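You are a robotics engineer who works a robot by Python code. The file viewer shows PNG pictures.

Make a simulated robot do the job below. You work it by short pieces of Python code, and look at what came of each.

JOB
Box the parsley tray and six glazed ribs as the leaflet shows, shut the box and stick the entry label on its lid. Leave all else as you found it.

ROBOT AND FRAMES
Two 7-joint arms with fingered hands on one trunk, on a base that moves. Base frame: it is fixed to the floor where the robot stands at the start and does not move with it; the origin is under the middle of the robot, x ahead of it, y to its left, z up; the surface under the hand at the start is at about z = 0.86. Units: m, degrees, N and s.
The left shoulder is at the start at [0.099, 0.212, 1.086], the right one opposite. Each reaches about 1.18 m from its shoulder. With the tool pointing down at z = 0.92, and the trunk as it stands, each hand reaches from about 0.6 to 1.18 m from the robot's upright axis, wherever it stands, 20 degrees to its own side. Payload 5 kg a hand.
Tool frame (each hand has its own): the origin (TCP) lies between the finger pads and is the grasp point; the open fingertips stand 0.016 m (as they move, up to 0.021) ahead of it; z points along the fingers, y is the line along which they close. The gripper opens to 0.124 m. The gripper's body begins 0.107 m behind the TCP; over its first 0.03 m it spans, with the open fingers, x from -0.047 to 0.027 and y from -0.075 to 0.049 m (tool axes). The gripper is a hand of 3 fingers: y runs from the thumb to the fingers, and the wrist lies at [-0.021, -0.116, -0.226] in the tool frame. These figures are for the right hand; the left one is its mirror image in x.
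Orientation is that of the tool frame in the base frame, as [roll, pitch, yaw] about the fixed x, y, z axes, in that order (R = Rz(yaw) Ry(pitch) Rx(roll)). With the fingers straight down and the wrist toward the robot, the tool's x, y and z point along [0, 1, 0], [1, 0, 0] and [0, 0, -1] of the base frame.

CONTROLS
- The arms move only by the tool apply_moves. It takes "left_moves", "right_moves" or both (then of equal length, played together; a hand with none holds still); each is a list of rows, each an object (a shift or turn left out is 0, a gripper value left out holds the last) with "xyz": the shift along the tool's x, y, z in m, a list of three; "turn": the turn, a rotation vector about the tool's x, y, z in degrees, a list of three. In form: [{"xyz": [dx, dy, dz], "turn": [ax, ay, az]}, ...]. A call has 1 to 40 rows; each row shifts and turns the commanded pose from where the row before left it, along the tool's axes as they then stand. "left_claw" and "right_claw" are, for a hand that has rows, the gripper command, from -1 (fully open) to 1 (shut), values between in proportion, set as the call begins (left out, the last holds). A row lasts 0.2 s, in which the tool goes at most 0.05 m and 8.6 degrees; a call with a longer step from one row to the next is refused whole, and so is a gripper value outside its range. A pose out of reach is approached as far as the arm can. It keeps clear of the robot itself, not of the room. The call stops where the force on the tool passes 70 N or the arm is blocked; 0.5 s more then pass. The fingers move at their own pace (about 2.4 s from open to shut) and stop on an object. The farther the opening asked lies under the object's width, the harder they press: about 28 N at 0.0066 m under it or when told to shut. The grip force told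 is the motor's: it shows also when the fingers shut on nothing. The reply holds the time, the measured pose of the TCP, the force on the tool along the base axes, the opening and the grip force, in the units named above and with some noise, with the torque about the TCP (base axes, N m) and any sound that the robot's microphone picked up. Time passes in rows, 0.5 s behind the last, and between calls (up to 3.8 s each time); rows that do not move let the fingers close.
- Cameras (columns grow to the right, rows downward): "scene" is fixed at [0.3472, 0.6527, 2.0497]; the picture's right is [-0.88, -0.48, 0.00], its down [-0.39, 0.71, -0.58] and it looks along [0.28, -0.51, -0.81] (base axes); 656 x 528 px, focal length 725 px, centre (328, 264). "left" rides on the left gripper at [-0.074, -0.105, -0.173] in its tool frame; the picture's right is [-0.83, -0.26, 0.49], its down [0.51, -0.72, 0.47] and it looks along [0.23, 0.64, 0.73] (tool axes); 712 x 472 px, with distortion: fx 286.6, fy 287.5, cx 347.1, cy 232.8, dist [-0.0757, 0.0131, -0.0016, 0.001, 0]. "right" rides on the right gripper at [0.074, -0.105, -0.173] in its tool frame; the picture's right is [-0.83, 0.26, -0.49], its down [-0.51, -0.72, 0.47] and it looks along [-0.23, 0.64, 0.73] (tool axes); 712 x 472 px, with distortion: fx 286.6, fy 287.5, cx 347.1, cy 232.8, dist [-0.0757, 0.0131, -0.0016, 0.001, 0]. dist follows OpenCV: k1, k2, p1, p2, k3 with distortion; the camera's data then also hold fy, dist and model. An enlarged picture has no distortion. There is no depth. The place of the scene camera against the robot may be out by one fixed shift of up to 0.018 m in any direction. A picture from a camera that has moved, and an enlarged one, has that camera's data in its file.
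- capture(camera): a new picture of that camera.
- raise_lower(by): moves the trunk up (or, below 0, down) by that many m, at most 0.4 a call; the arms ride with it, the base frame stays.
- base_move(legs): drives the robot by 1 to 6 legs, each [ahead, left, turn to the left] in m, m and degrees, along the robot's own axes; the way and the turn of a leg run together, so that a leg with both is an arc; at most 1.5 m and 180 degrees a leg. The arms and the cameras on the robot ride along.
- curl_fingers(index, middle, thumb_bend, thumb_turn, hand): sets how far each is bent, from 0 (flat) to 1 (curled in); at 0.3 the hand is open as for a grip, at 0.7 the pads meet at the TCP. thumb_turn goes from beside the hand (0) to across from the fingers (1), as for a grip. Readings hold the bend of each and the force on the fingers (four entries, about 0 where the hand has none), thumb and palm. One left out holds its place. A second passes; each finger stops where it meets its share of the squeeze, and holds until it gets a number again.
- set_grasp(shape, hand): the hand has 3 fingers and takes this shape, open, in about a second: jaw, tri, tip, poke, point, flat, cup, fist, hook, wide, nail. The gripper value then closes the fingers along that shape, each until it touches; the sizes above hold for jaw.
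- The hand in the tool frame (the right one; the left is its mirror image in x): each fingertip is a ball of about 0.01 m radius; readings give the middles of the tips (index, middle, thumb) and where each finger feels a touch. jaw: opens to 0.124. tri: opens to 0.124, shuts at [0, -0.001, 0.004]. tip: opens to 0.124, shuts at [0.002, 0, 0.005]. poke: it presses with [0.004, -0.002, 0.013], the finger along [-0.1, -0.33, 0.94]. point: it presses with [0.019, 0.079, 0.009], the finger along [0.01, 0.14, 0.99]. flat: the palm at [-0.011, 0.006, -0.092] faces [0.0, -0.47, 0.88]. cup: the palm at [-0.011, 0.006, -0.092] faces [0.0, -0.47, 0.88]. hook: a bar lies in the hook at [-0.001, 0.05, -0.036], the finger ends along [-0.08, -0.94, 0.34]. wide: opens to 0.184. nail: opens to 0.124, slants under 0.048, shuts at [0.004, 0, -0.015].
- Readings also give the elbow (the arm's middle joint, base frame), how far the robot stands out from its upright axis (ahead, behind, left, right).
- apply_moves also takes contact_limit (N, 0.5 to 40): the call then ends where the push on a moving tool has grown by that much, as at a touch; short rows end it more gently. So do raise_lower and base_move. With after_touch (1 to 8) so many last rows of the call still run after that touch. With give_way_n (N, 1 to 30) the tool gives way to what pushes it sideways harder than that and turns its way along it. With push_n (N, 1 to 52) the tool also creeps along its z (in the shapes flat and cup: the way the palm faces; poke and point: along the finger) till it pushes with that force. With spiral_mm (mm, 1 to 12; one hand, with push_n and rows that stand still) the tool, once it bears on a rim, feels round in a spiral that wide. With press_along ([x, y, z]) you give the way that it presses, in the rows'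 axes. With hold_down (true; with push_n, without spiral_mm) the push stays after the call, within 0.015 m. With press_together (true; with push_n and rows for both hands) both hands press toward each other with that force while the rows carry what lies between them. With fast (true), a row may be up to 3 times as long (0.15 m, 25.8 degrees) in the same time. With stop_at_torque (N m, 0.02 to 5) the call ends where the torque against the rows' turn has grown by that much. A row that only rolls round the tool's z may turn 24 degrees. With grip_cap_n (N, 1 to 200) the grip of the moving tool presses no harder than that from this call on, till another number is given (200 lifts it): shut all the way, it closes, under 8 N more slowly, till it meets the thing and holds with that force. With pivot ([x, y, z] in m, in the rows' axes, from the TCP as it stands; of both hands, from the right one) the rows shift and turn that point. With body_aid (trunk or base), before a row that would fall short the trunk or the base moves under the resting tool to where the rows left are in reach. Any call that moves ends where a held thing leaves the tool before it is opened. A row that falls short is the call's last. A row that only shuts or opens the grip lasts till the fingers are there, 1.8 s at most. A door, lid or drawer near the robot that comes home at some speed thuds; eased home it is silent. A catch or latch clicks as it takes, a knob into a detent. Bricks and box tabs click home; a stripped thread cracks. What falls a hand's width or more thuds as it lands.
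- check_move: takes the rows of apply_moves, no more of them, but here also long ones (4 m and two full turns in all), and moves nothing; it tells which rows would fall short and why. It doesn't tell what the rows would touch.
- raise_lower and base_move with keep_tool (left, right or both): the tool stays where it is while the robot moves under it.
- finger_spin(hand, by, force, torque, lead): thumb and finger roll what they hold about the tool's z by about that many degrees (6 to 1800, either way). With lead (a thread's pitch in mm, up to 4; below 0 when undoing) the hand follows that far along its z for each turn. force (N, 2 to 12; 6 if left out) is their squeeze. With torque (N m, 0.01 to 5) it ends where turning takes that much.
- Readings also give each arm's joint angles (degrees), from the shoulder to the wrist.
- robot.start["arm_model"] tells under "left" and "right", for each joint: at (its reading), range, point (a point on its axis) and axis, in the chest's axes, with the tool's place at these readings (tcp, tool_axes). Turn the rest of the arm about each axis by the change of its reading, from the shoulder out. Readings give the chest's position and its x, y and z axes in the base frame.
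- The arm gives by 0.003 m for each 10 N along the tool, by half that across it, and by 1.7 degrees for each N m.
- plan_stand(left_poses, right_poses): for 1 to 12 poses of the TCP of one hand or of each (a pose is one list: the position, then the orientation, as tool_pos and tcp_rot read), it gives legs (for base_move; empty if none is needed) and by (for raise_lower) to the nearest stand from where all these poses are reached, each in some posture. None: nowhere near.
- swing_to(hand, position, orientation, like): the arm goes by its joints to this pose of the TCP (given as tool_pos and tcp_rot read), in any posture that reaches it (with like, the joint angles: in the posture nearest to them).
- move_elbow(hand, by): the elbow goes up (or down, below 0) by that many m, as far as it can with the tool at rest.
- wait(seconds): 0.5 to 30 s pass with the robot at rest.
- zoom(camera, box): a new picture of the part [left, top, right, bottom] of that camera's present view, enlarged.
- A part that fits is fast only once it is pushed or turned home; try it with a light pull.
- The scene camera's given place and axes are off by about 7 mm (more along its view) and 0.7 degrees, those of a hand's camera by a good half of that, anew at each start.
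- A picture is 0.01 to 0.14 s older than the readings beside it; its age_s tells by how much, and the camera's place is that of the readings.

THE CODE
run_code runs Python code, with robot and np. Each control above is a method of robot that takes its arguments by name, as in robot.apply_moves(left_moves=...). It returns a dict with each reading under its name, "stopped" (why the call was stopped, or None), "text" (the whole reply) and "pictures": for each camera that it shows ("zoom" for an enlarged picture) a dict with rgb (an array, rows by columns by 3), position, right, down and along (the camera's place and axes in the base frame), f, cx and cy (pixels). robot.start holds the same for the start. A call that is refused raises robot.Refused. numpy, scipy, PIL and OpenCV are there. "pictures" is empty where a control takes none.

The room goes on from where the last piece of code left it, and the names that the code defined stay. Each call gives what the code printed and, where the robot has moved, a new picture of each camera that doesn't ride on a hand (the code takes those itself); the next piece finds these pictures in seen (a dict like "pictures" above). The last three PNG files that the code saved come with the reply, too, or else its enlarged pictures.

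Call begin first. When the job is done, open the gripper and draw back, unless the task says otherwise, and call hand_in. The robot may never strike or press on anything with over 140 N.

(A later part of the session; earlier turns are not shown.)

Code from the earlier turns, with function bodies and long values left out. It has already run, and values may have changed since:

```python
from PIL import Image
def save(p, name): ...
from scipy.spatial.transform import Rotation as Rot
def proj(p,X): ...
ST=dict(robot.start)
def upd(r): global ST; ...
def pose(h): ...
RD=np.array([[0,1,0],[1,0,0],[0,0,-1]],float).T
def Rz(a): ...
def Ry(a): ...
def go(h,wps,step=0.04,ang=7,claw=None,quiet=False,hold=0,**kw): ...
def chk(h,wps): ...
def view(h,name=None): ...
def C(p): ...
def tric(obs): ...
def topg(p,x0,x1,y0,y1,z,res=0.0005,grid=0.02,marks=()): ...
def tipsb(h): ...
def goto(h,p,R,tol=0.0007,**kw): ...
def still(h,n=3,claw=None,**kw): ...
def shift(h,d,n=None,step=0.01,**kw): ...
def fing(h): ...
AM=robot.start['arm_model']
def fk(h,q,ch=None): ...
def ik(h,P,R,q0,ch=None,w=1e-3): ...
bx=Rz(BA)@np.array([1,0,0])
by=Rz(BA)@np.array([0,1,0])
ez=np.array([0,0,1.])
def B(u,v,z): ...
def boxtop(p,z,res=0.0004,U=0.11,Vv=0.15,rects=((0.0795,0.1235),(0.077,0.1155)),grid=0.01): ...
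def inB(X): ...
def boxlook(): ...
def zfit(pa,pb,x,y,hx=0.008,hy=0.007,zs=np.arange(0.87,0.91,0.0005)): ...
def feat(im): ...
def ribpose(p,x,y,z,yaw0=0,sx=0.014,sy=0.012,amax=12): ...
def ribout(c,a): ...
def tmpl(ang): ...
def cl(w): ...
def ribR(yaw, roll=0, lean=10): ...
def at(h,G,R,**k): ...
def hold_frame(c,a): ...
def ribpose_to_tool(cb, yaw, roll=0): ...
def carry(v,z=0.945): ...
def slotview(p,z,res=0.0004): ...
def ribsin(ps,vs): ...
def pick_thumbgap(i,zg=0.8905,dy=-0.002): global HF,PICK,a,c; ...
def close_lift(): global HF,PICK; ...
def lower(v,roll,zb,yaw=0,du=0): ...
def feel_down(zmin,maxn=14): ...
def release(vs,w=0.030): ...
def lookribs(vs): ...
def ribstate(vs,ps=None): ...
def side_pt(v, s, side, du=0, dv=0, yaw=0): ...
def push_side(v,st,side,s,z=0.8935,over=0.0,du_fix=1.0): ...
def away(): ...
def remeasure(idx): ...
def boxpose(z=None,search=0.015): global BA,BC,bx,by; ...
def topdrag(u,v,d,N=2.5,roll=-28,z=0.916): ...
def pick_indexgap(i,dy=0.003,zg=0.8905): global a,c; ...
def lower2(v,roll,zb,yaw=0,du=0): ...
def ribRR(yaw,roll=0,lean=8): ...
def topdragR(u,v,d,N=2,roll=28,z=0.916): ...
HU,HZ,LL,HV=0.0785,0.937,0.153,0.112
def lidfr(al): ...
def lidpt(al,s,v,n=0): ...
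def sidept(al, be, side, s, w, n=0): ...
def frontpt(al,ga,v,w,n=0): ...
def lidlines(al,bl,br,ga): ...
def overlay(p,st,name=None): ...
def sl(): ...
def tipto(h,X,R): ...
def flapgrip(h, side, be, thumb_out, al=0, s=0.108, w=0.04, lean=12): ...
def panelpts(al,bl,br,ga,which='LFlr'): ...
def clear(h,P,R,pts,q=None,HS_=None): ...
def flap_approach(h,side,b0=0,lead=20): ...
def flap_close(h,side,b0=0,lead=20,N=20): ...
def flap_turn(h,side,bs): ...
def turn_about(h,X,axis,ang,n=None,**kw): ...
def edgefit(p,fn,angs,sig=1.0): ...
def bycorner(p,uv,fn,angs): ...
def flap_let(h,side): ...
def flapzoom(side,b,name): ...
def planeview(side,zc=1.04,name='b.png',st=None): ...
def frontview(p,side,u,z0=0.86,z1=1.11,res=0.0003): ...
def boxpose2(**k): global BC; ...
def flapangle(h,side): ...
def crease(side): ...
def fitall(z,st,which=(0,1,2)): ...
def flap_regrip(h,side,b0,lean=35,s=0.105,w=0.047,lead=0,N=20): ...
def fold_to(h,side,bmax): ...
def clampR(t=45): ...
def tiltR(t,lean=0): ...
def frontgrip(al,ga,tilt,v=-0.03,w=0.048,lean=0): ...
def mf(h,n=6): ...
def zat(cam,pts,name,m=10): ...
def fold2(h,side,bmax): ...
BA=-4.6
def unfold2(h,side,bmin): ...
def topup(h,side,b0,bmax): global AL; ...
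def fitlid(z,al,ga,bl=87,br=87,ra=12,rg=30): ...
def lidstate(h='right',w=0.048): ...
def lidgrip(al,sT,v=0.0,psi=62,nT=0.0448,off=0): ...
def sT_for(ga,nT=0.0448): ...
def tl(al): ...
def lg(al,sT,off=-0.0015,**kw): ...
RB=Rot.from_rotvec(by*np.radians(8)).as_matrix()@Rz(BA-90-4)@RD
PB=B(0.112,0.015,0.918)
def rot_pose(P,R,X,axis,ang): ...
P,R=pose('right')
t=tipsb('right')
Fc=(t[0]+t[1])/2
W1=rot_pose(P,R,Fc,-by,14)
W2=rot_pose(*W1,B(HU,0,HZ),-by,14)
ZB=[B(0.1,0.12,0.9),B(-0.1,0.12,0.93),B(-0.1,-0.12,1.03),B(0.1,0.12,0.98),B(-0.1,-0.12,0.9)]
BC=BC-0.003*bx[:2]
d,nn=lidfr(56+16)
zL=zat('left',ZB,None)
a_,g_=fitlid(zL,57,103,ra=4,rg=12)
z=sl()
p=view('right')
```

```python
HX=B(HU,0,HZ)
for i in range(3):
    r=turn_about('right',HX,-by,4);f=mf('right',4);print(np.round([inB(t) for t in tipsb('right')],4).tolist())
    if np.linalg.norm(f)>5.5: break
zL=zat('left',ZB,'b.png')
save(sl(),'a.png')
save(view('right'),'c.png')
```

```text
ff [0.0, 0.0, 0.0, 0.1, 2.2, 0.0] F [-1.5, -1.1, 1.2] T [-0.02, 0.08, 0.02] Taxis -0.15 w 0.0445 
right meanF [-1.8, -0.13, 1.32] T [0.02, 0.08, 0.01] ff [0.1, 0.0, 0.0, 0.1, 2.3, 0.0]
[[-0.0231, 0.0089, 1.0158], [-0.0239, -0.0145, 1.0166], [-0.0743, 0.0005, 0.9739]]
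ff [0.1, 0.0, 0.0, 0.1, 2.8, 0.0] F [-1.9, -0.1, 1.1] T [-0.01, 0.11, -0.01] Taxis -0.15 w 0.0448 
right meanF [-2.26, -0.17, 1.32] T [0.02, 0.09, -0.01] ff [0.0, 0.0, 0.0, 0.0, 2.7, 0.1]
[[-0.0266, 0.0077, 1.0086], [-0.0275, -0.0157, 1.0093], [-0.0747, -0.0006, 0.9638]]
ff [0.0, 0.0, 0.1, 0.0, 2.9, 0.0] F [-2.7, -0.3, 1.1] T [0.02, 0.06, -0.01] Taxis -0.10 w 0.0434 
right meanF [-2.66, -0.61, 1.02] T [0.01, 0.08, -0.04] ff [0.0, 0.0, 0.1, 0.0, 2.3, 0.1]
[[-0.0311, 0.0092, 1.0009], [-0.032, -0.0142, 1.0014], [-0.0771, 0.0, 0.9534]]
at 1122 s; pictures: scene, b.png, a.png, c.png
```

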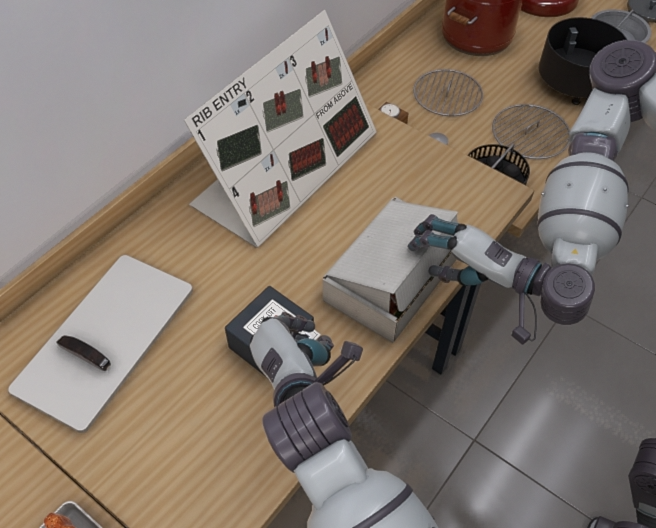

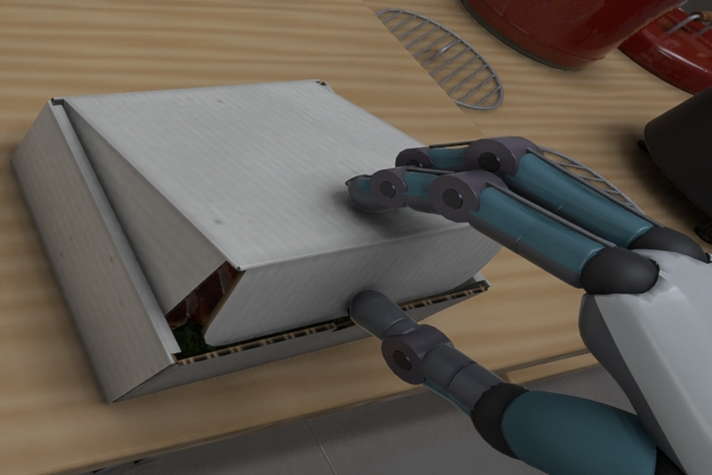

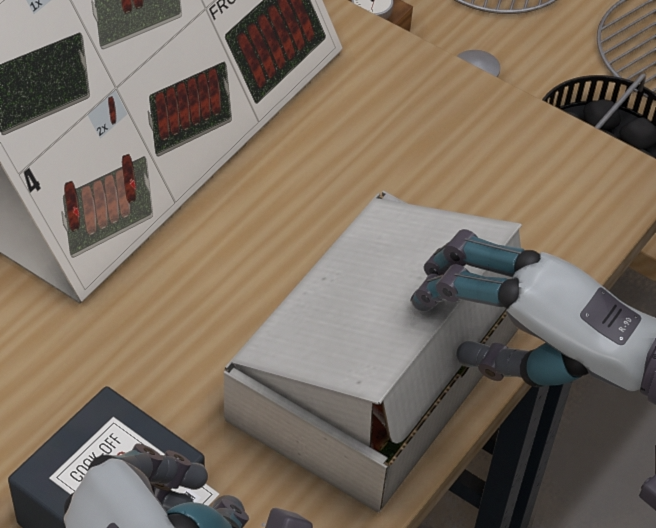

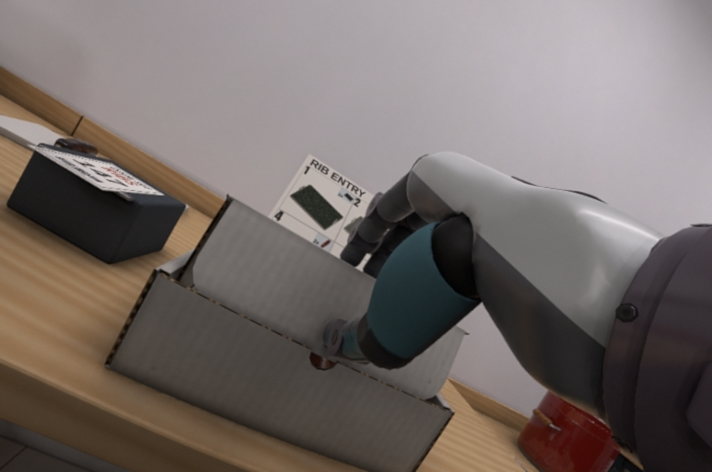

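```python
r=turn_about('right',HX,-by,3);f=mf('right',4);print(np.round([inB(t) for t in tipsb('right')],4).tolist())
zat('left',ZB,'a.png')
t=tipsb('right');Fc=(t[0]+t[1])/2
P,R=pose('right');P2,R2=rot_pose(P,R,Fc,-by,-8)
go('right',[(P2-0.003*ez,R2)],step=0.003,ang=2,quiet=True,hold=1);mf('right',4)
t=tipsb('right');Fc=(t[0]+t[1])/2
turn_about('right',Fc,-by,-14);mf('right',4);print(np.round([inB(t) for t in tipsb('right')],4).tolist())
zL=zat('left',ZB,'b.png')
save(view('right'),'c.png')
```

```text
ff [0.0, 0.0, 0.0, 0.1, 2.0, 0.0] F [-2.4, 0.5, 1.1] T [0.02, 0.09, 0.02] Taxis -0.16 w 0.0453 
right meanF [-1.74, 0.47, 1.12] T [0.01, 0.06, 0.01] ff [0.0, 0.0, 0.0, 0.0, 2.0, 0.0]
[[-0.0358, 0.0084, 0.9944], [-0.0369, -0.015, 0.995], [-0.079, -0.0004, 0.9442]]
right meanF [0.35, -0.12, 1.3] T [-0.01, 0.01, 0.0] ff [1.4, 0.8, 0.1, 0.1, 0.0, 0.0]
ff [0.0, 0.0, 0.0, 0.0, 0.1, 0.0] F [-0.7, 0.1, -0.1] T [-0.04, -0.01, -0.04] Taxis 0.01 w 0.0456 
right meanF [0.04, -0.42, 0.01] T [-0.01, 0.01, 0.01] ff [0.1, 0.1, 0.0, 0.0, 0.1, 0.1]
[[-0.0349, 0.0072, 0.991], [-0.0346, -0.0157, 0.9904], [-0.0927, -0.001, 0.9599]]
at 1129 s; pictures: scene, a.png, b.png, c.png
```

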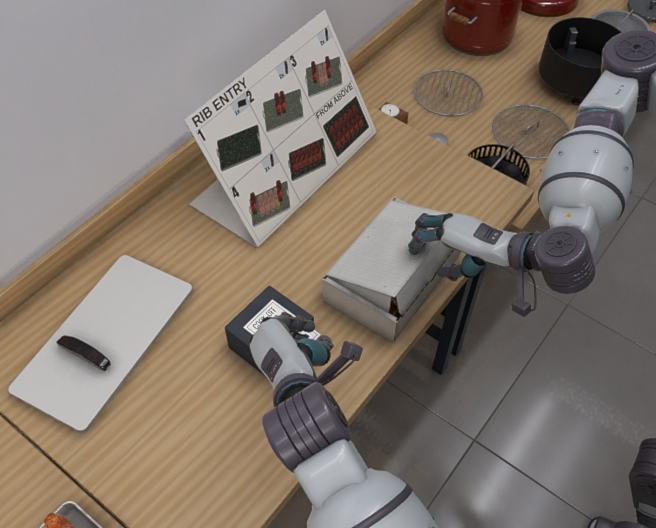

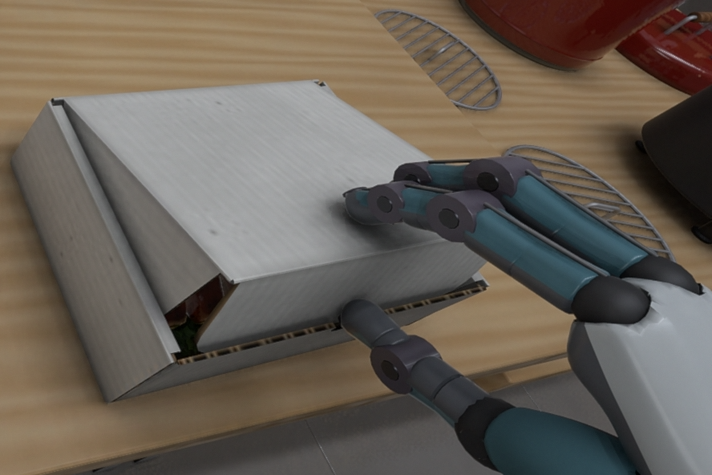

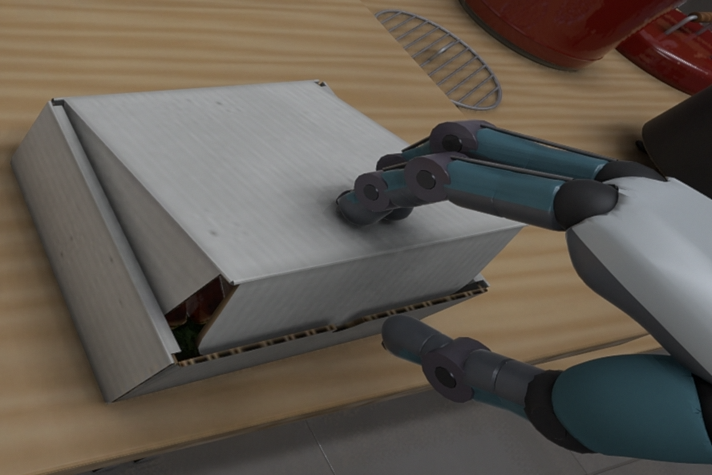

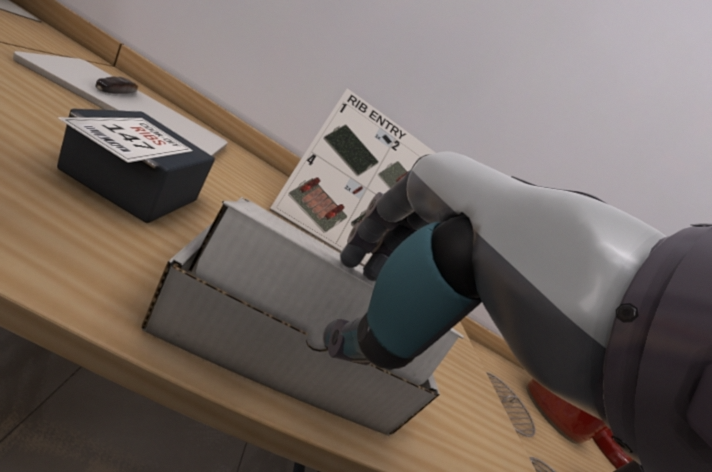

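```python
def fto(X,R=None,**kw):
    P,R0=pose('right');R=R0 if R is None else R
    t=np.array(ST['right_fingertips']);return go('right',[(X-R@((t[0]+t[1])/2),R)],quiet=True,hold=1,**kw)
R=tiltR(28)
fto(lidpt(68,0.122,0,-0.015),R,step=0.006)
fto(lidpt(68,0.135,0,-0.015),R,step=0.006)
for a in (73,77,81,84,87,89):
    r=fto(lidpt(a,0.135,0,-0.0125),R,step=0.003,contact_limit=8);print(a,r['text'].split('\n')[0][:200] if 'click' in r['text'] else '')
    f=mf('right',4);t=tipsb('right');print(np.round(inB((t[0]+t[1])/2),4))
    if r['stopped'] or np.linalg.norm(f)>9: break
zL=zat('left',ZB,'b.png')
save(view('right'),'c.png')
print(r['text'])
```

```text
73 
right meanF [0.52, -0.06, 1.68] T [-0.04, -0.01, 0.01] ff [0.3, 1.4, 0.0, 0.0, 0.0, 0.0]
[-0.0478  0.0008  0.9886]
77 
right meanF [-0.1, 0.02, 2.01] T [0.03, -0.03, -0.04] ff [0.0, 0.9, 0.0, 0.0, 0.0, 0.0]
[-0.0508 -0.0016  0.9787]
81 
right meanF [0.99, -0.21, 1.47] T [-0.05, 0.0, 0.01] ff [0.1, 1.5, 0.1, 0.0, 0.1, 0.0]
[-0.0511 -0.0015  0.9711]
84 
right meanF [0.81, -0.57, 1.69] T [-0.07, -0.03, 0.03] ff [0.0, 1.6, 0.0, 0.0, 0.0, 0.0]
[-0.0544  0.0005  0.9643]
87 
right meanF [0.39, 0.01, 1.32] T [-0.05, -0.04, -0.01] ff [0.0, 1.1, 0.1, 0.1, 0.0, 0.1]
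[-0.0561  0.0016  0.9568]
89 
right meanF [0.47, 0.44, 1.93] T [-0.05, -0.03, 0.0] ff [0.1, 1.8, 0.0, 0.0, 0.0, 0.1]
[-0.0558 -0.0022  0.951 ]
time: 1143.1
left_tool_pos: [0.6281, 0.1662, 1.0807]
left_tcp_rot: [-179.9, 44.8, 83.6]
left_force: [0.3, 0.7, 0.1]
left_torque: [-0.03, -0.02, 0.03]
left_gripper_width: 0.0119
left_grip_force: 0.0
left_shape: jaw
left_bend: [0.66, 0.66, 0.66, 1.0]
left_finger forces: [0.0, 0.0, 0.0, 0.1, 0.0, 0.0]
left_fingertips: [[-0.0088, 0.0156, 0.0052], [0.016, 0.0162, 0.0046], [0.0004, -0.017, 0.0028]]
left_joint angles: [73.8, 61.8, -32.2, 102.8, 94.7, -58.6, 35.2]
left_elbow: [0.1508, 0.5169, 1.0801]
right_tool_pos: [0.5318, -0.1234, 0.9414]
right_tcp_rot: [152.4, 0.0, 82.9]
right_force: [-0.1, 0.5, 1.9]
right_torque: [-0.03, -0.06, 0.01]
right_gripper_width: 0.0449
right_grip_force: 0.1
right_shape: jaw
right_bend: [0.55, 0.55, 0.55, 1.0]
right_finger forces: [0.1, 2.4, 0.1, 0.0, 0.0, 0.0]
right_fingertips: [[0.0073, 0.0325, 0.0056], [-0.0166, 0.0316, 0.0056], [-0.0004, -0.0338, 0.0032]]
right_touch: [-, [-0.0161, 0.03, 0.0156], -]
right_joint angles: [107.4, 33.7, -100.5, 131.6, 10.2, -102.3, 102.9]
right_elbow: [0.3623, -0.5551, 1.1468]
right joints allow a turn about the tool's z of: [20.0, -100.0]
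trunk travel left (down, up): [-0.425, 0.139]
robot x, y, heading: [-0.1209, -0.1074, 0.0]
stands out: [0.821, 0.262, 0.717, 0.528]
chest position: [-0.0638, -0.1071, 1.2392]
chest axes: [[0.8831, -0.0009, -0.4691], [0.001, 1.0, -0.0001], [0.4691, -0.0004, 0.8831]]
at 1144 s; pictures: scene, b.png, c.png
```

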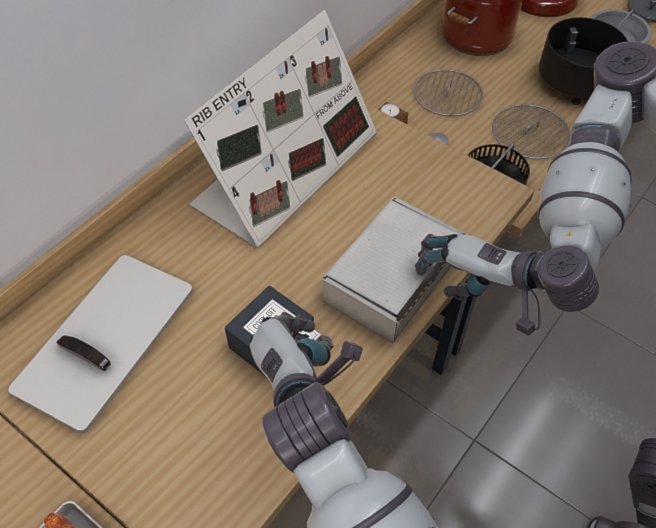

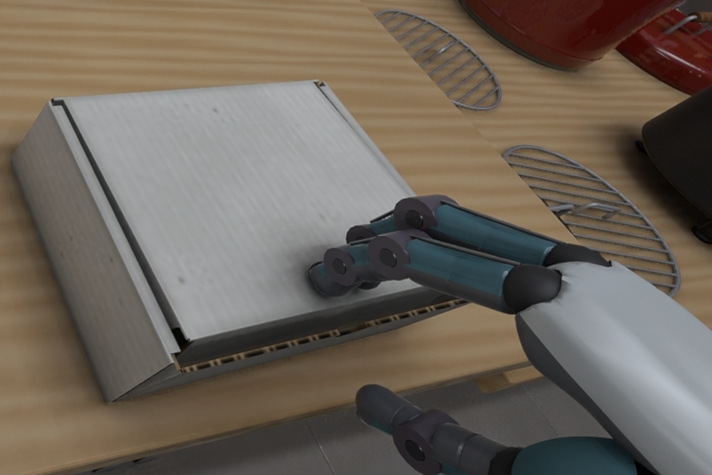

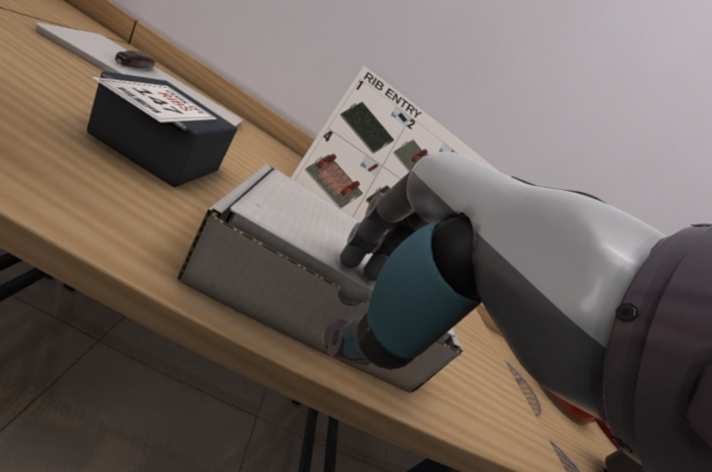

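```python
for i in range(6):
    r=shift('right',-0.0017*ez,quiet=True,hold=1,contact_limit=7)
    snd=[l for l in r['text'].split('\n') if any(k in l.lower() for k in('click','sound','heard','thud'))]
    f=mf('right',4);t=tipsb('right');print(np.round(inB((t[0]+t[1])/2),4),snd)
    if r['stopped'] or f[2]>5.5: break
zL=zat('left',ZB,'b.png')
save(view('right'),'c.png')
```

```text
right meanF [0.19, -0.21, 2.61] T [-0.06, -0.1, -0.03] ff [0.0, 2.7, 0.0, 0.0, 0.1, 0.1]
[-0.0565 -0.0004  0.9505] []
right meanF [0.54, -0.03, 2.74] T [-0.03, -0.07, 0.01] ff [0.0, 2.2, 0.0, 0.0, 0.0, 0.0]
[-0.0568 -0.0015  0.9489] []
right meanF [-0.73, -0.78, 3.14] T [-0.05, -0.09, -0.03] ff [0.1, 2.9, 0.0, 0.0, 0.1, 0.1]
[-0.0568 -0.0008  0.9463] []
right meanF [-0.48, -0.01, 3.24] T [-0.05, -0.11, -0.01] ff [0.0, 3.2, 0.0, 0.0, 0.1, 0.0]
[-0.0572 -0.0013  0.9459] []
right meanF [-0.23, -0.31, 2.92] T [-0.04, -0.08, -0.03] ff [0.1, 1.9, 0.0, 0.0, 0.0, 0.0]
[-0.0564 -0.0009  0.9436] []
right meanF [-0.68, -0.25, 3.89] T [-0.03, -0.12, 0.02] ff [0.0, 3.3, 0.1, 0.1, 0.1, 0.0]
[-0.0557 -0.0004  0.9419] []
at 1154 s; pictures: scene, b.png, c.png
```

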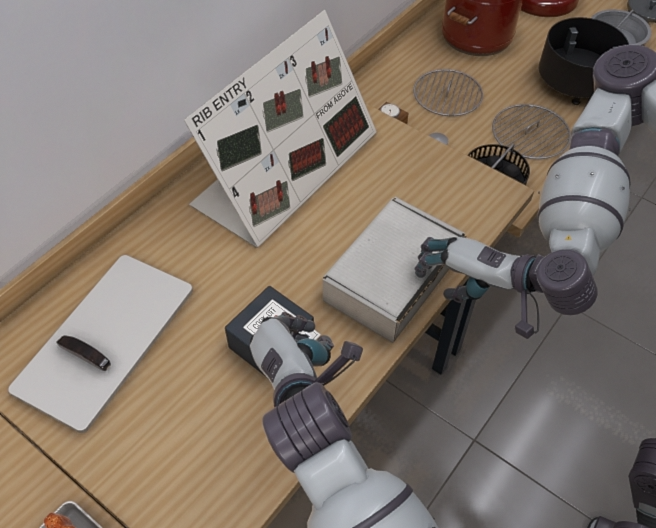

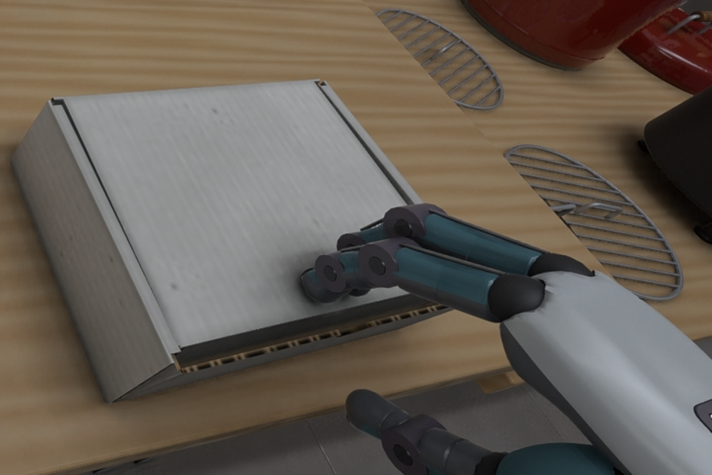

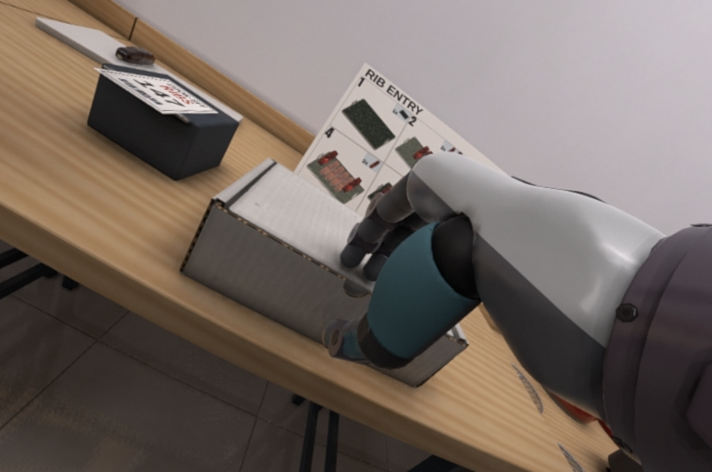

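```python
shift('right',0.012*ez,step=0.003,quiet=True);mf('right',4)
zat('left',ZB,'a.png')
shift('right',0.03*ez-0.02*bx,step=0.01,quiet=True)
r=upd(robot.wait(seconds=2))
zL=zat('left',ZB,'b.png')
save(view('right'),'c.png')
```

```text
right meanF [0.22, 0.28, 0.17] T [-0.03, 0.01, -0.01] ff [0.0, 0.0, 0.0, 0.1, 0.1, 0.1]
at 1160 s; pictures: scene, a.png, b.png, c.png
```

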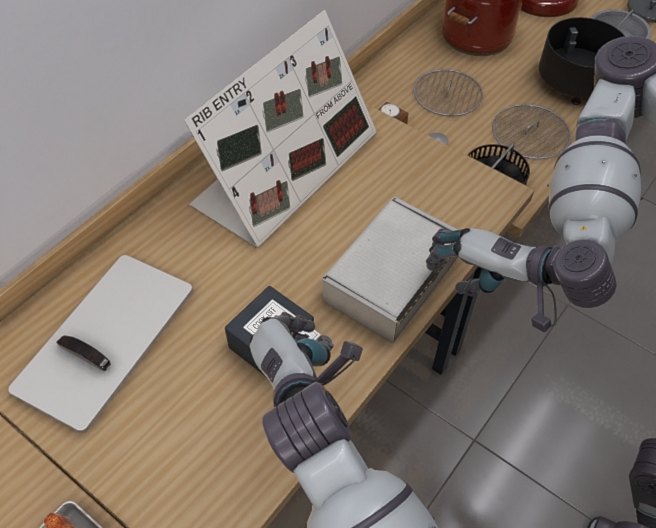

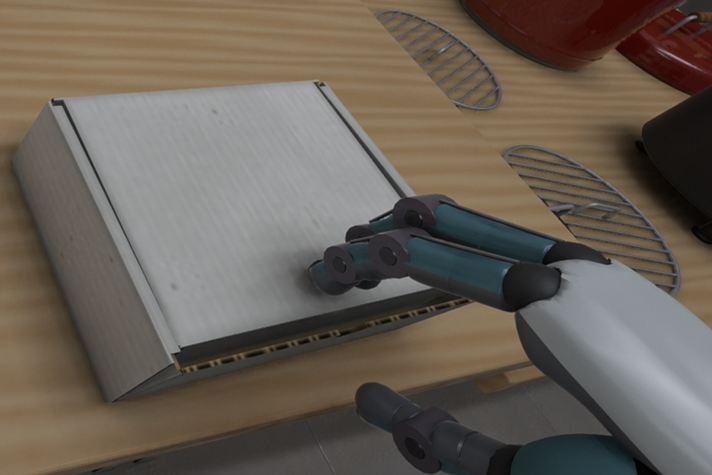

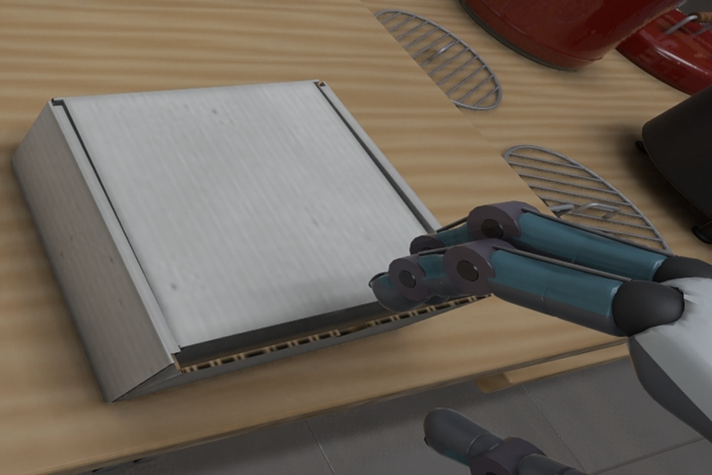

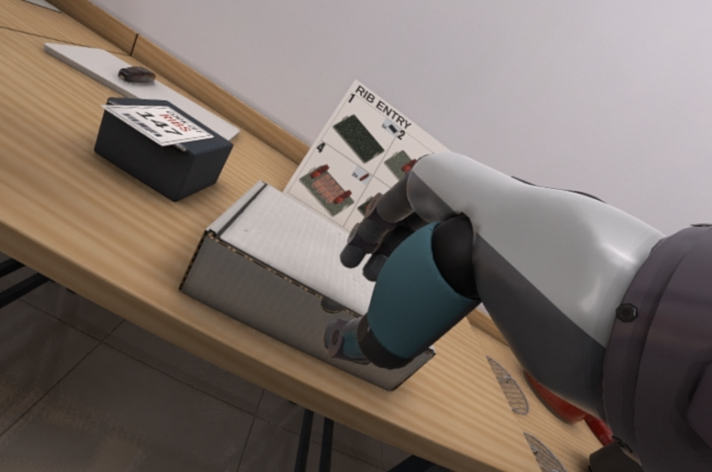

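```python
go('right',[(B(-0.10,-0.10,1.02),tiltR(28))],quiet=True)
zat('right',[B(-0.085,0.13,0.92),B(-0.04,0.085,0.94),B(-0.085,0.085,0.92),B(-0.04,0.13,0.94)],'a.png',m=5)
zat('left',[B(-0.085,0.13,0.92),B(-0.04,0.085,0.94),B(-0.085,0.085,0.92),B(-0.04,0.13,0.94)],'b.png',m=5)
zat('scene',[B(-0.085,0.13,0.86),B(0.08,-0.13,0.94),B(-0.085,-0.13,0.92),B(0.08,0.13,0.94)],'c.png',m=5)
```

```text
at 1162 s; pictures: scene, a.png, b.png, c.png
```

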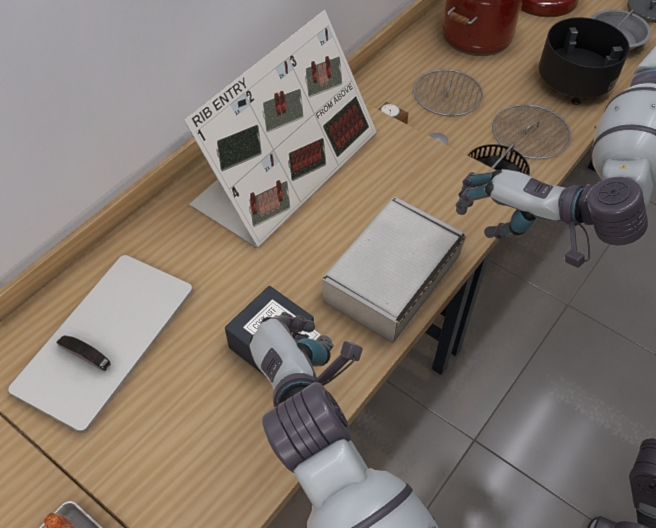

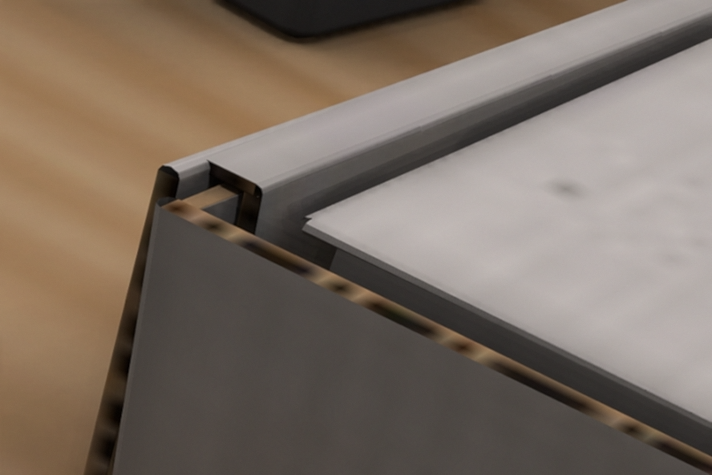

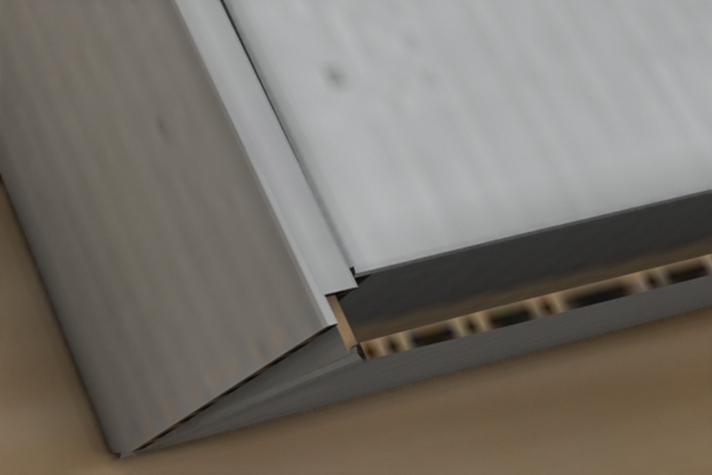

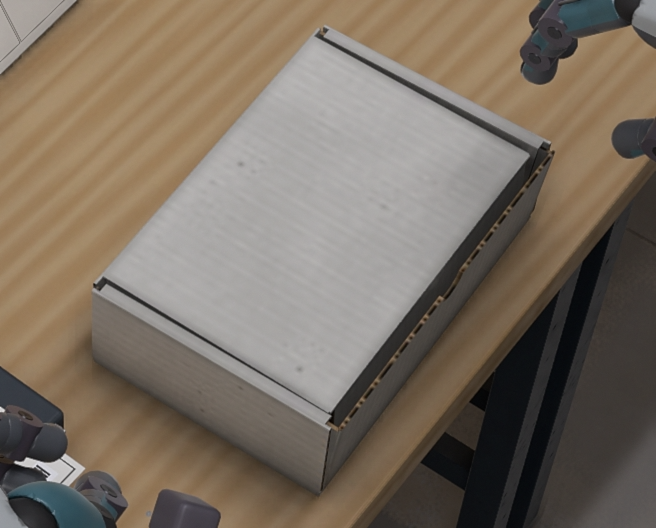

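```python
R=tiltR(28)
still('right',6,claw=-1);fing('right')
th=np.array(ST['right_fingertips'])[2]
def thto(X,**kw): return go('right',[(X-R@th,R)],quiet=True,hold=1,**kw)
thto(B(-0.125,0.0,0.97));thto(B(-0.105,0.0,0.897),step=0.015,contact_limit=4)
print(ST['stopped'],np.round([inB(t) for t in tipsb('right')],4).tolist())
thto(B(-0.091,0.0,0.897),step=0.005,contact_limit=4);mf('right',4)
if not ST['stopped']:
    r=thto(B(-0.091+0.029,0.011,0.897),step=0.004,contact_limit=8);mf('right',4)
    thto(B(-0.085,0.011,0.897),step=0.008)
    thto(B(-0.11,0.0,1.0),step=0.02)
go('right',[(B(-0.06,-0.28,1.08),Rz(BA+10)@RD)],quiet=True)
go('left',[(B(-0.02,0.42,1.10),Rz(BA-30)@RD)],quiet=True)
z=zat('scene',[B(-0.085,0.15,0.86),B(0.12,-0.13,0.94),B(-0.085,-0.13,0.92),B(0.12,0.15,0.94)],'c.png',m=5)
```

```text
right jaw [0.31, 0.3, 0.34, 0.97] [[0.0095, 0.0707, 0.0046], [-0.0152, 0.0718, 0.0048], [-0.0001, -0.0723, 0.0026]] w 0.117 ff [0.0, 0.0, 0.1, 0.1, 0.0, 0.1] touch None
None [[0.0211, 0.0109, 0.9611], [0.0221, -0.0138, 0.9615], [-0.1071, 0.0017, 0.8964]]
right meanF [0.08, -0.08, 0.17] T [0.02, 0.0, 0.03] ff [0.0, 0.0, 0.0, 0.0, 0.1, 0.1]
right meanF [-0.72, 0.3, -0.14] T [-0.01, 0.01, -0.05] ff [0.0, 0.0, 0.0, 0.0, 0.8, 0.1]
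at 1186 s; pictures: scene, c.png
```

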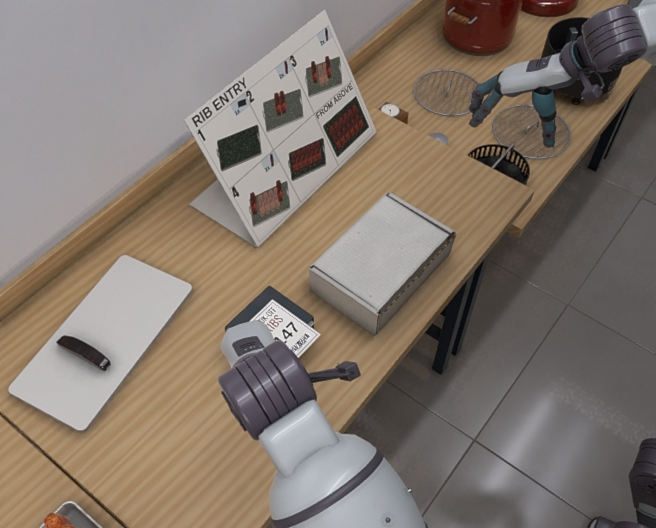

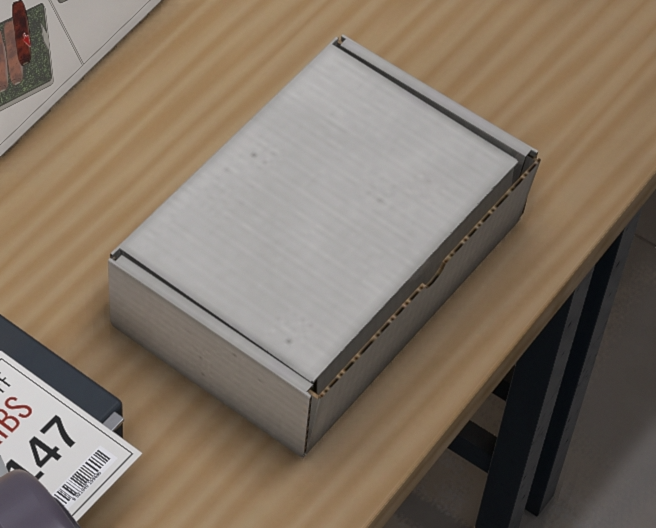

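```python
def setbox(c,a):
    global BC,BA,bx,by
    BC=np.array(c,float);BA=a;bx=np.array([np.cos(np.radians(a)),np.sin(np.radians(a)),0]);by=np.cross(ez,bx)
setbox((0.6475,-0.128),-11)
go('left',[(np.array([0.66,0.24,1.06]),Rz(-11)@RD)],quiet=True,hold=2)
pl=view('left');save(pl,'c.png')
zl_=zat('left',[[0.85,0.2,0.94],[0.65,0.2,0.9],[0.65,0.02,0.9],[0.85,0.02,0.94]],None)
Image.fromarray(topg(zl_,0.64,0.86,0.01,0.21,0.9375,res=0.0003,grid=0.01)).save('a.png')
Image.fromarray(boxtop(z,0.935)).save('b.png')
```

```text
at 1190 s; pictures: scene, c.png, a.png, b.png
```

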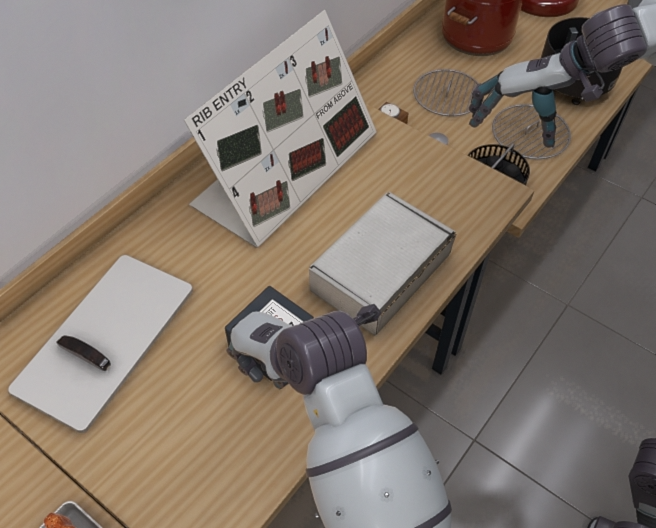

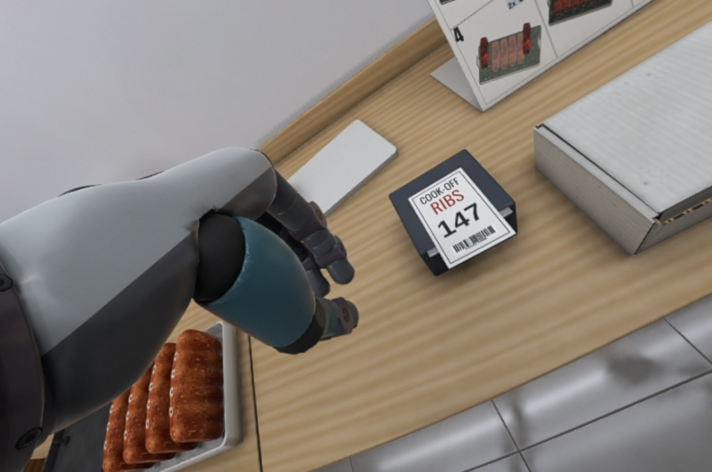

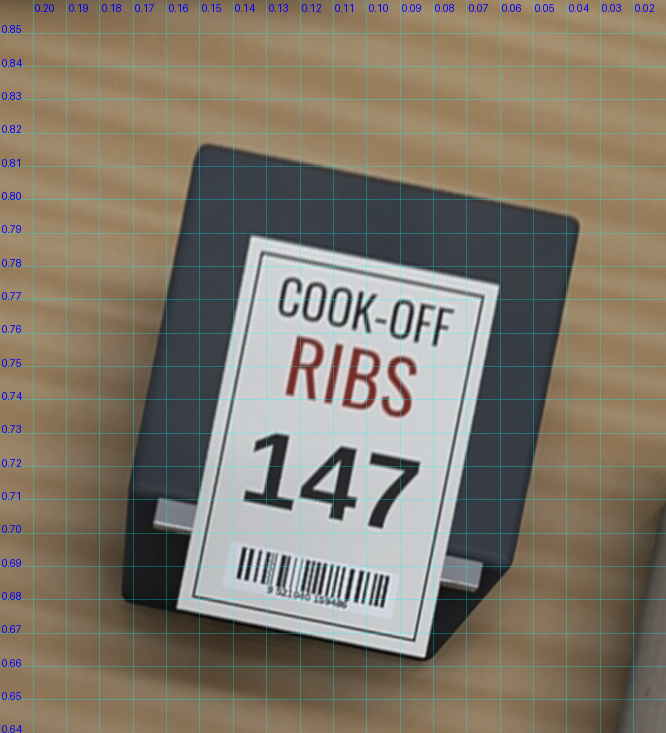

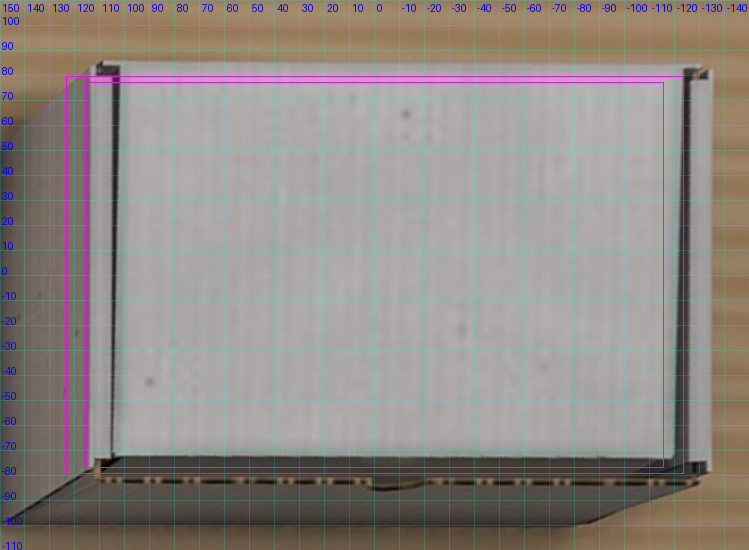

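```python
setbox((0.6465,-0.139),-11.2)
LBX=[[0.83,0.19,0.94],[0.65,0.19,0.9],[0.65,0.03,0.9],[0.83,0.03,0.94]]
LV=[zl_]
go('left',[(np.array([0.76,0.30,1.0]),Rz(-70)@RD)],quiet=True,hold=2)
LV.append(zat('left',LBX,'a.png'));print(C(LV[-1])['position'],ST['left_elbow'])
Rl=Rz(-11)@Ry(-50)@RD
print(Rl, chk('left',[(np.array([0.62,0.22,1.02]),Rz(-11)@RD),(np.array([0.62,0.2,0.97]),Rl)]))
go('left',[(np.array([0.62,0.25,1.04]),Rz(-11)@RD)],quiet=True)
go('left',[(np.array([0.61,0.22,0.98]),Rl)],quiet=True,hold=2)
LV.append(zat('left',LBX,'b.png'));print(C(LV[-1])['position'],ST['left_elbow'],ST['left_joint angles'])
LV.append(zat('scene',LBX,'c.png'))
```

```text
[0.6499 0.3696 1.1709] [0.3126, 0.4069, 1.1218]
[[ 0.1908  0.631   0.752 ]
 [ 0.9816 -0.1226 -0.1462]
 [ 0.      0.766  -0.6428]] every row is in reach
left fingertips at the last pose, as now bent (base frame): [[0.633, 0.189, 0.98], [0.637, 0.214, 0.98], [0.613, 0.202, 0.955]]
[0.3979 0.1838 1.0093] [0.0036, 0.5388, 1.0342] [32.4, 66.8, -18.5, 124.0, -14.8, -27.3, 78.4]
at 1200 s; pictures: scene, a.png, b.png, c.png
```

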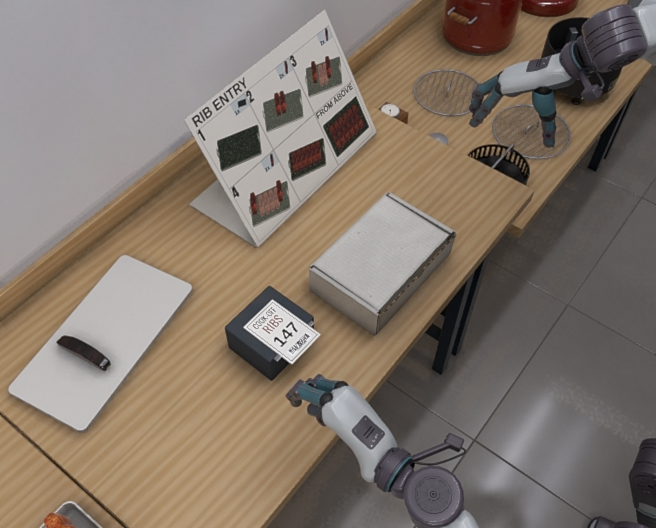

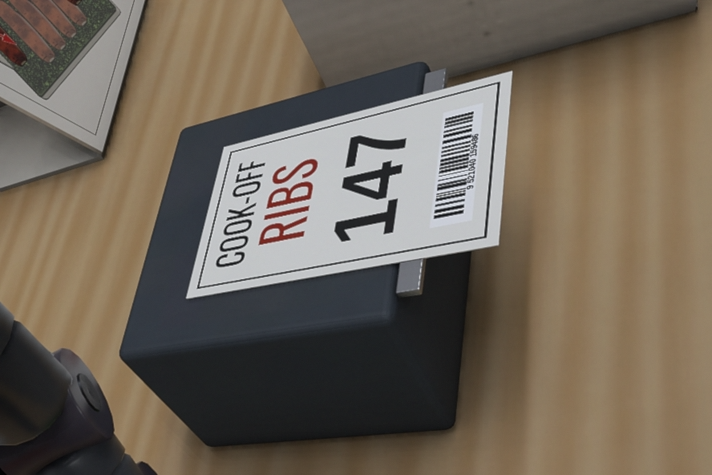

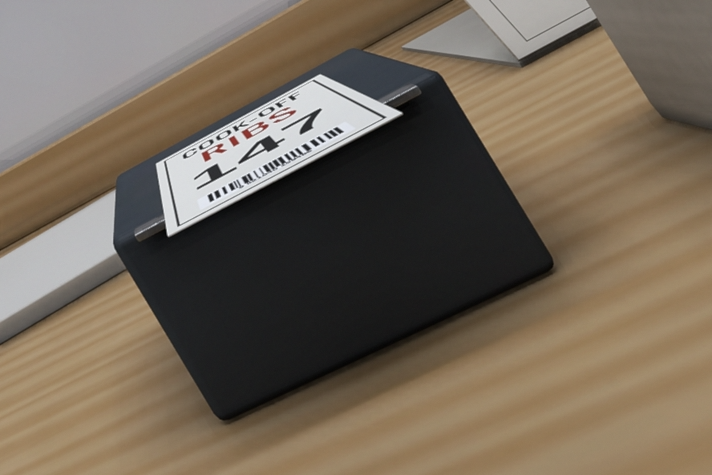

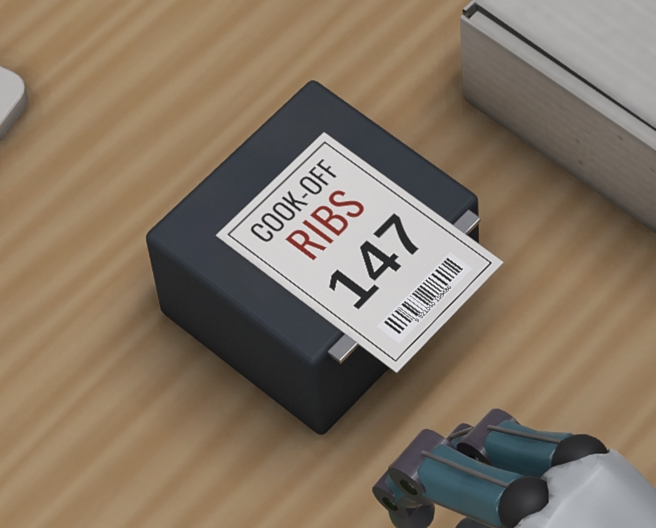

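```python
# corners: far-left, far-right, near-right, near-left
o0=[(251,236),(500,286),(425,659),(177,608)]
p0=[proj(C(LV[0]),np.array([[0.86-r*0.0003,0.21-c*0.0003,0.9375]]))[0] for c,r in o0]
p1=[(187,298),(224,147),(512,71),(499,246)]
p2=[(156,163),(320,74),(403,113),(167,236)]
p3=[(217,236),(325,132),(503,262),(397,372)]
for i in range(4):
    print(tric([(LV[0],*p0[i]),(LV[1],*p1[i]),(LV[2],*p2[i])]),'|',tric([(LV[0],*p0[i]),(LV[1],*p1[i]),(LV[2],*p2[i]),(LV[3],*p3[i])]))
print('bar front-left top',tric([(LV[1],418,291),(LV[2],137,236),(LV[3],340,361)]))
print('disp bottom front-left',tric([(LV[1],456,428),(LV[2],222,420),(LV[3],322,435)]))
```

```text
(array([0.7894, 0.1348, 0.9364]), [0.0006, 0.0006, 0.0]) | (array([0.7894, 0.1348, 0.9364]), [0.0006, 0.0006, 0.0, 0.0001])
(array([0.7746, 0.0603, 0.9363]), [0.0008, 0.0006, 0.0004]) | (array([0.7746, 0.0602, 0.9363]), [0.0007, 0.0007, 0.0004, 0.0001])
(array([0.6628, 0.0826, 0.9361]), [0.0005, 0.0005, 0.0003]) | (array([0.6631, 0.0826, 0.9361]), [0.0006, 0.0007, 0.0002, 0.0006])
(array([0.6779, 0.1573, 0.936 ]), [0.0006, 0.0007, 0.0003]) | (array([0.6781, 0.1572, 0.936 ]), [0.0005, 0.0009, 0.0003, 0.0005])
bar front-left top (array([0.7046, 0.1637, 0.9342]), [0.0005, 0.0003, 0.0003])
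disp bottom front-left (array([0.7144, 0.1708, 0.862 ]), [0.0014, 0.0006, 0.001])
at 1200 s; pictures: none, as the robot has not moved
```

```python
LA=-11.3;lx=np.array([np.cos(np.radians(LA)),np.sin(np.radians(LA)),0]);ly=np.cross(ez,lx)
LN=np.array([0.6704,0.120,0.936])
def tR(t,yaw): return Rz(yaw)@Ry(-t)@RD
RP=tR(78,LA)
PP=LN+0.012*lx+0.001*ez+0.003*ly
Wp=[(PP-0.07*lx+0.02*ez,RP),(PP,RP),(PP+0.05*ez-0.02*lx,tR(68,LA)),(B(-0.045,0,1.02),tR(68,BA)),(B(-0.045,0,0.975),tR(68,BA))]
print(chk('left',Wp))
q=np.array(ST['left_joint angles'])
for P,R in Wp:
    q,e=ik('left',P,R,q);j=fk('left',q)[2];print(np.round(q),round(e,3),np.round(j[3],2),np.round(j[5],2))
print(AM['left']['range'])
```

```text
every row is in reach
left fingertips at the last pose, as now bent (base frame): [[0.613, -0.14, 0.988], [0.618, -0.116, 0.988], [0.602, -0.129, 0.957]]
[ 31.  47. -26. 116. -92. -33. 129.] 0.0 [0.01 0.44 0.89] [0.38 0.2  0.89]
[ 40.  42. -31. 105. -97. -31. 133.] 0.0 [0.06 0.41 0.88] [0.45 0.19 0.87]
[ 43.  51. -32. 117. -56. -30. 102.] 0.0 [0.07 0.46 0.93] [0.42 0.2  0.96]
[ 53.  28. -50. 124. -50. -51.  71.] 0.0 [0.16 0.3  0.84] [ 0.36 -0.06  1.  ]
[ 49.  28. -51. 121. -56. -48.  77.] 0.0 [0.13 0.3  0.83] [ 0.36 -0.06  0.95]
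[[-66.0, 170.0], [-23.0, 147.0], [-147.0, 147.0], [2.0, 144.0], [-164.0, 164.0], [-115.0, 115.0], [-172.0, 172.0]]
at 1202 s; pictures: scene
```

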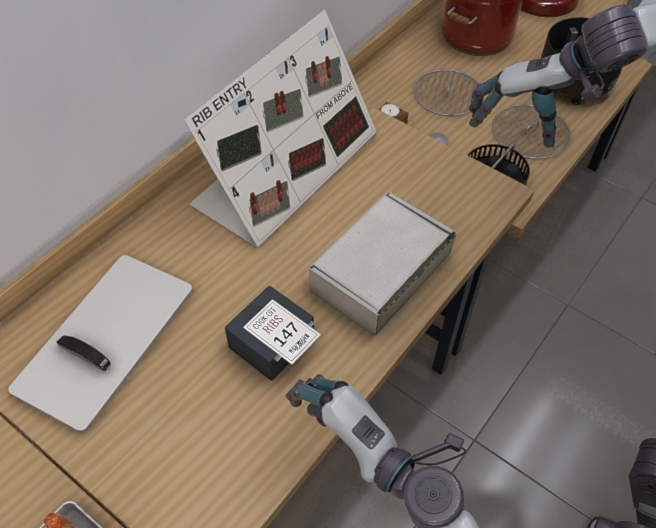

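```python
go('left',[(PP-0.08*lx+0.04*ez,RP)],claw=cl(0.024),quiet=True,step=0.03)
print(ST['left_elbow'],ST['left_joint angles'])
goto('left',PP-0.045*lx,RP,step=0.012,contact_limit=4);fing('left')
def tlab(): return np.round([[(t-LN)@lx,(t-LN)@ly,(t-LN)@ez] for t in tipsb('left')],4).tolist()
print(tlab())
go('right',[(np.array([0.70,-0.10,1.04]),Rz(75)@Ry(-20)@RD)],quiet=True,claw=0.8)
print(ST['right_elbow'],ST['right_joint angles'])
save(view('left'),'a.png');save(view('right'),'b.png')
```

```text
[-0.0483, 0.2368, 0.7706] [23.2, 15.7, 2.5, 118.6, -60.4, 4.7, 79.7]
left pos [0.6382, 0.1301, 0.9394] rot [101.9, 0.1, 78.6] F [0.5, -0.2, 0.7] T [-0.01, 0.02, -0.01] w 0.0225 g 0.1
left jaw [0.62, 0.62, 0.63, 1.0] [[-0.0089, 0.0216, 0.0051], [0.0159, 0.022, 0.0051], [-0.0003, -0.0224, 0.0036]] w 0.0225 ff [0.1, 0.0, 0.1, 0.1, 0.0, 0.0] touch None
[[-0.0241, -0.0053, 0.0235], [-0.024, 0.0195, 0.0238], [-0.0347, 0.0033, -0.0193]]
[0.3482, -0.5807, 1.161] [106.5, 37.4, -75.0, 86.2, 112.1, -48.5, -38.8]
at 1214 s; pictures: scene, a.png, b.png
```

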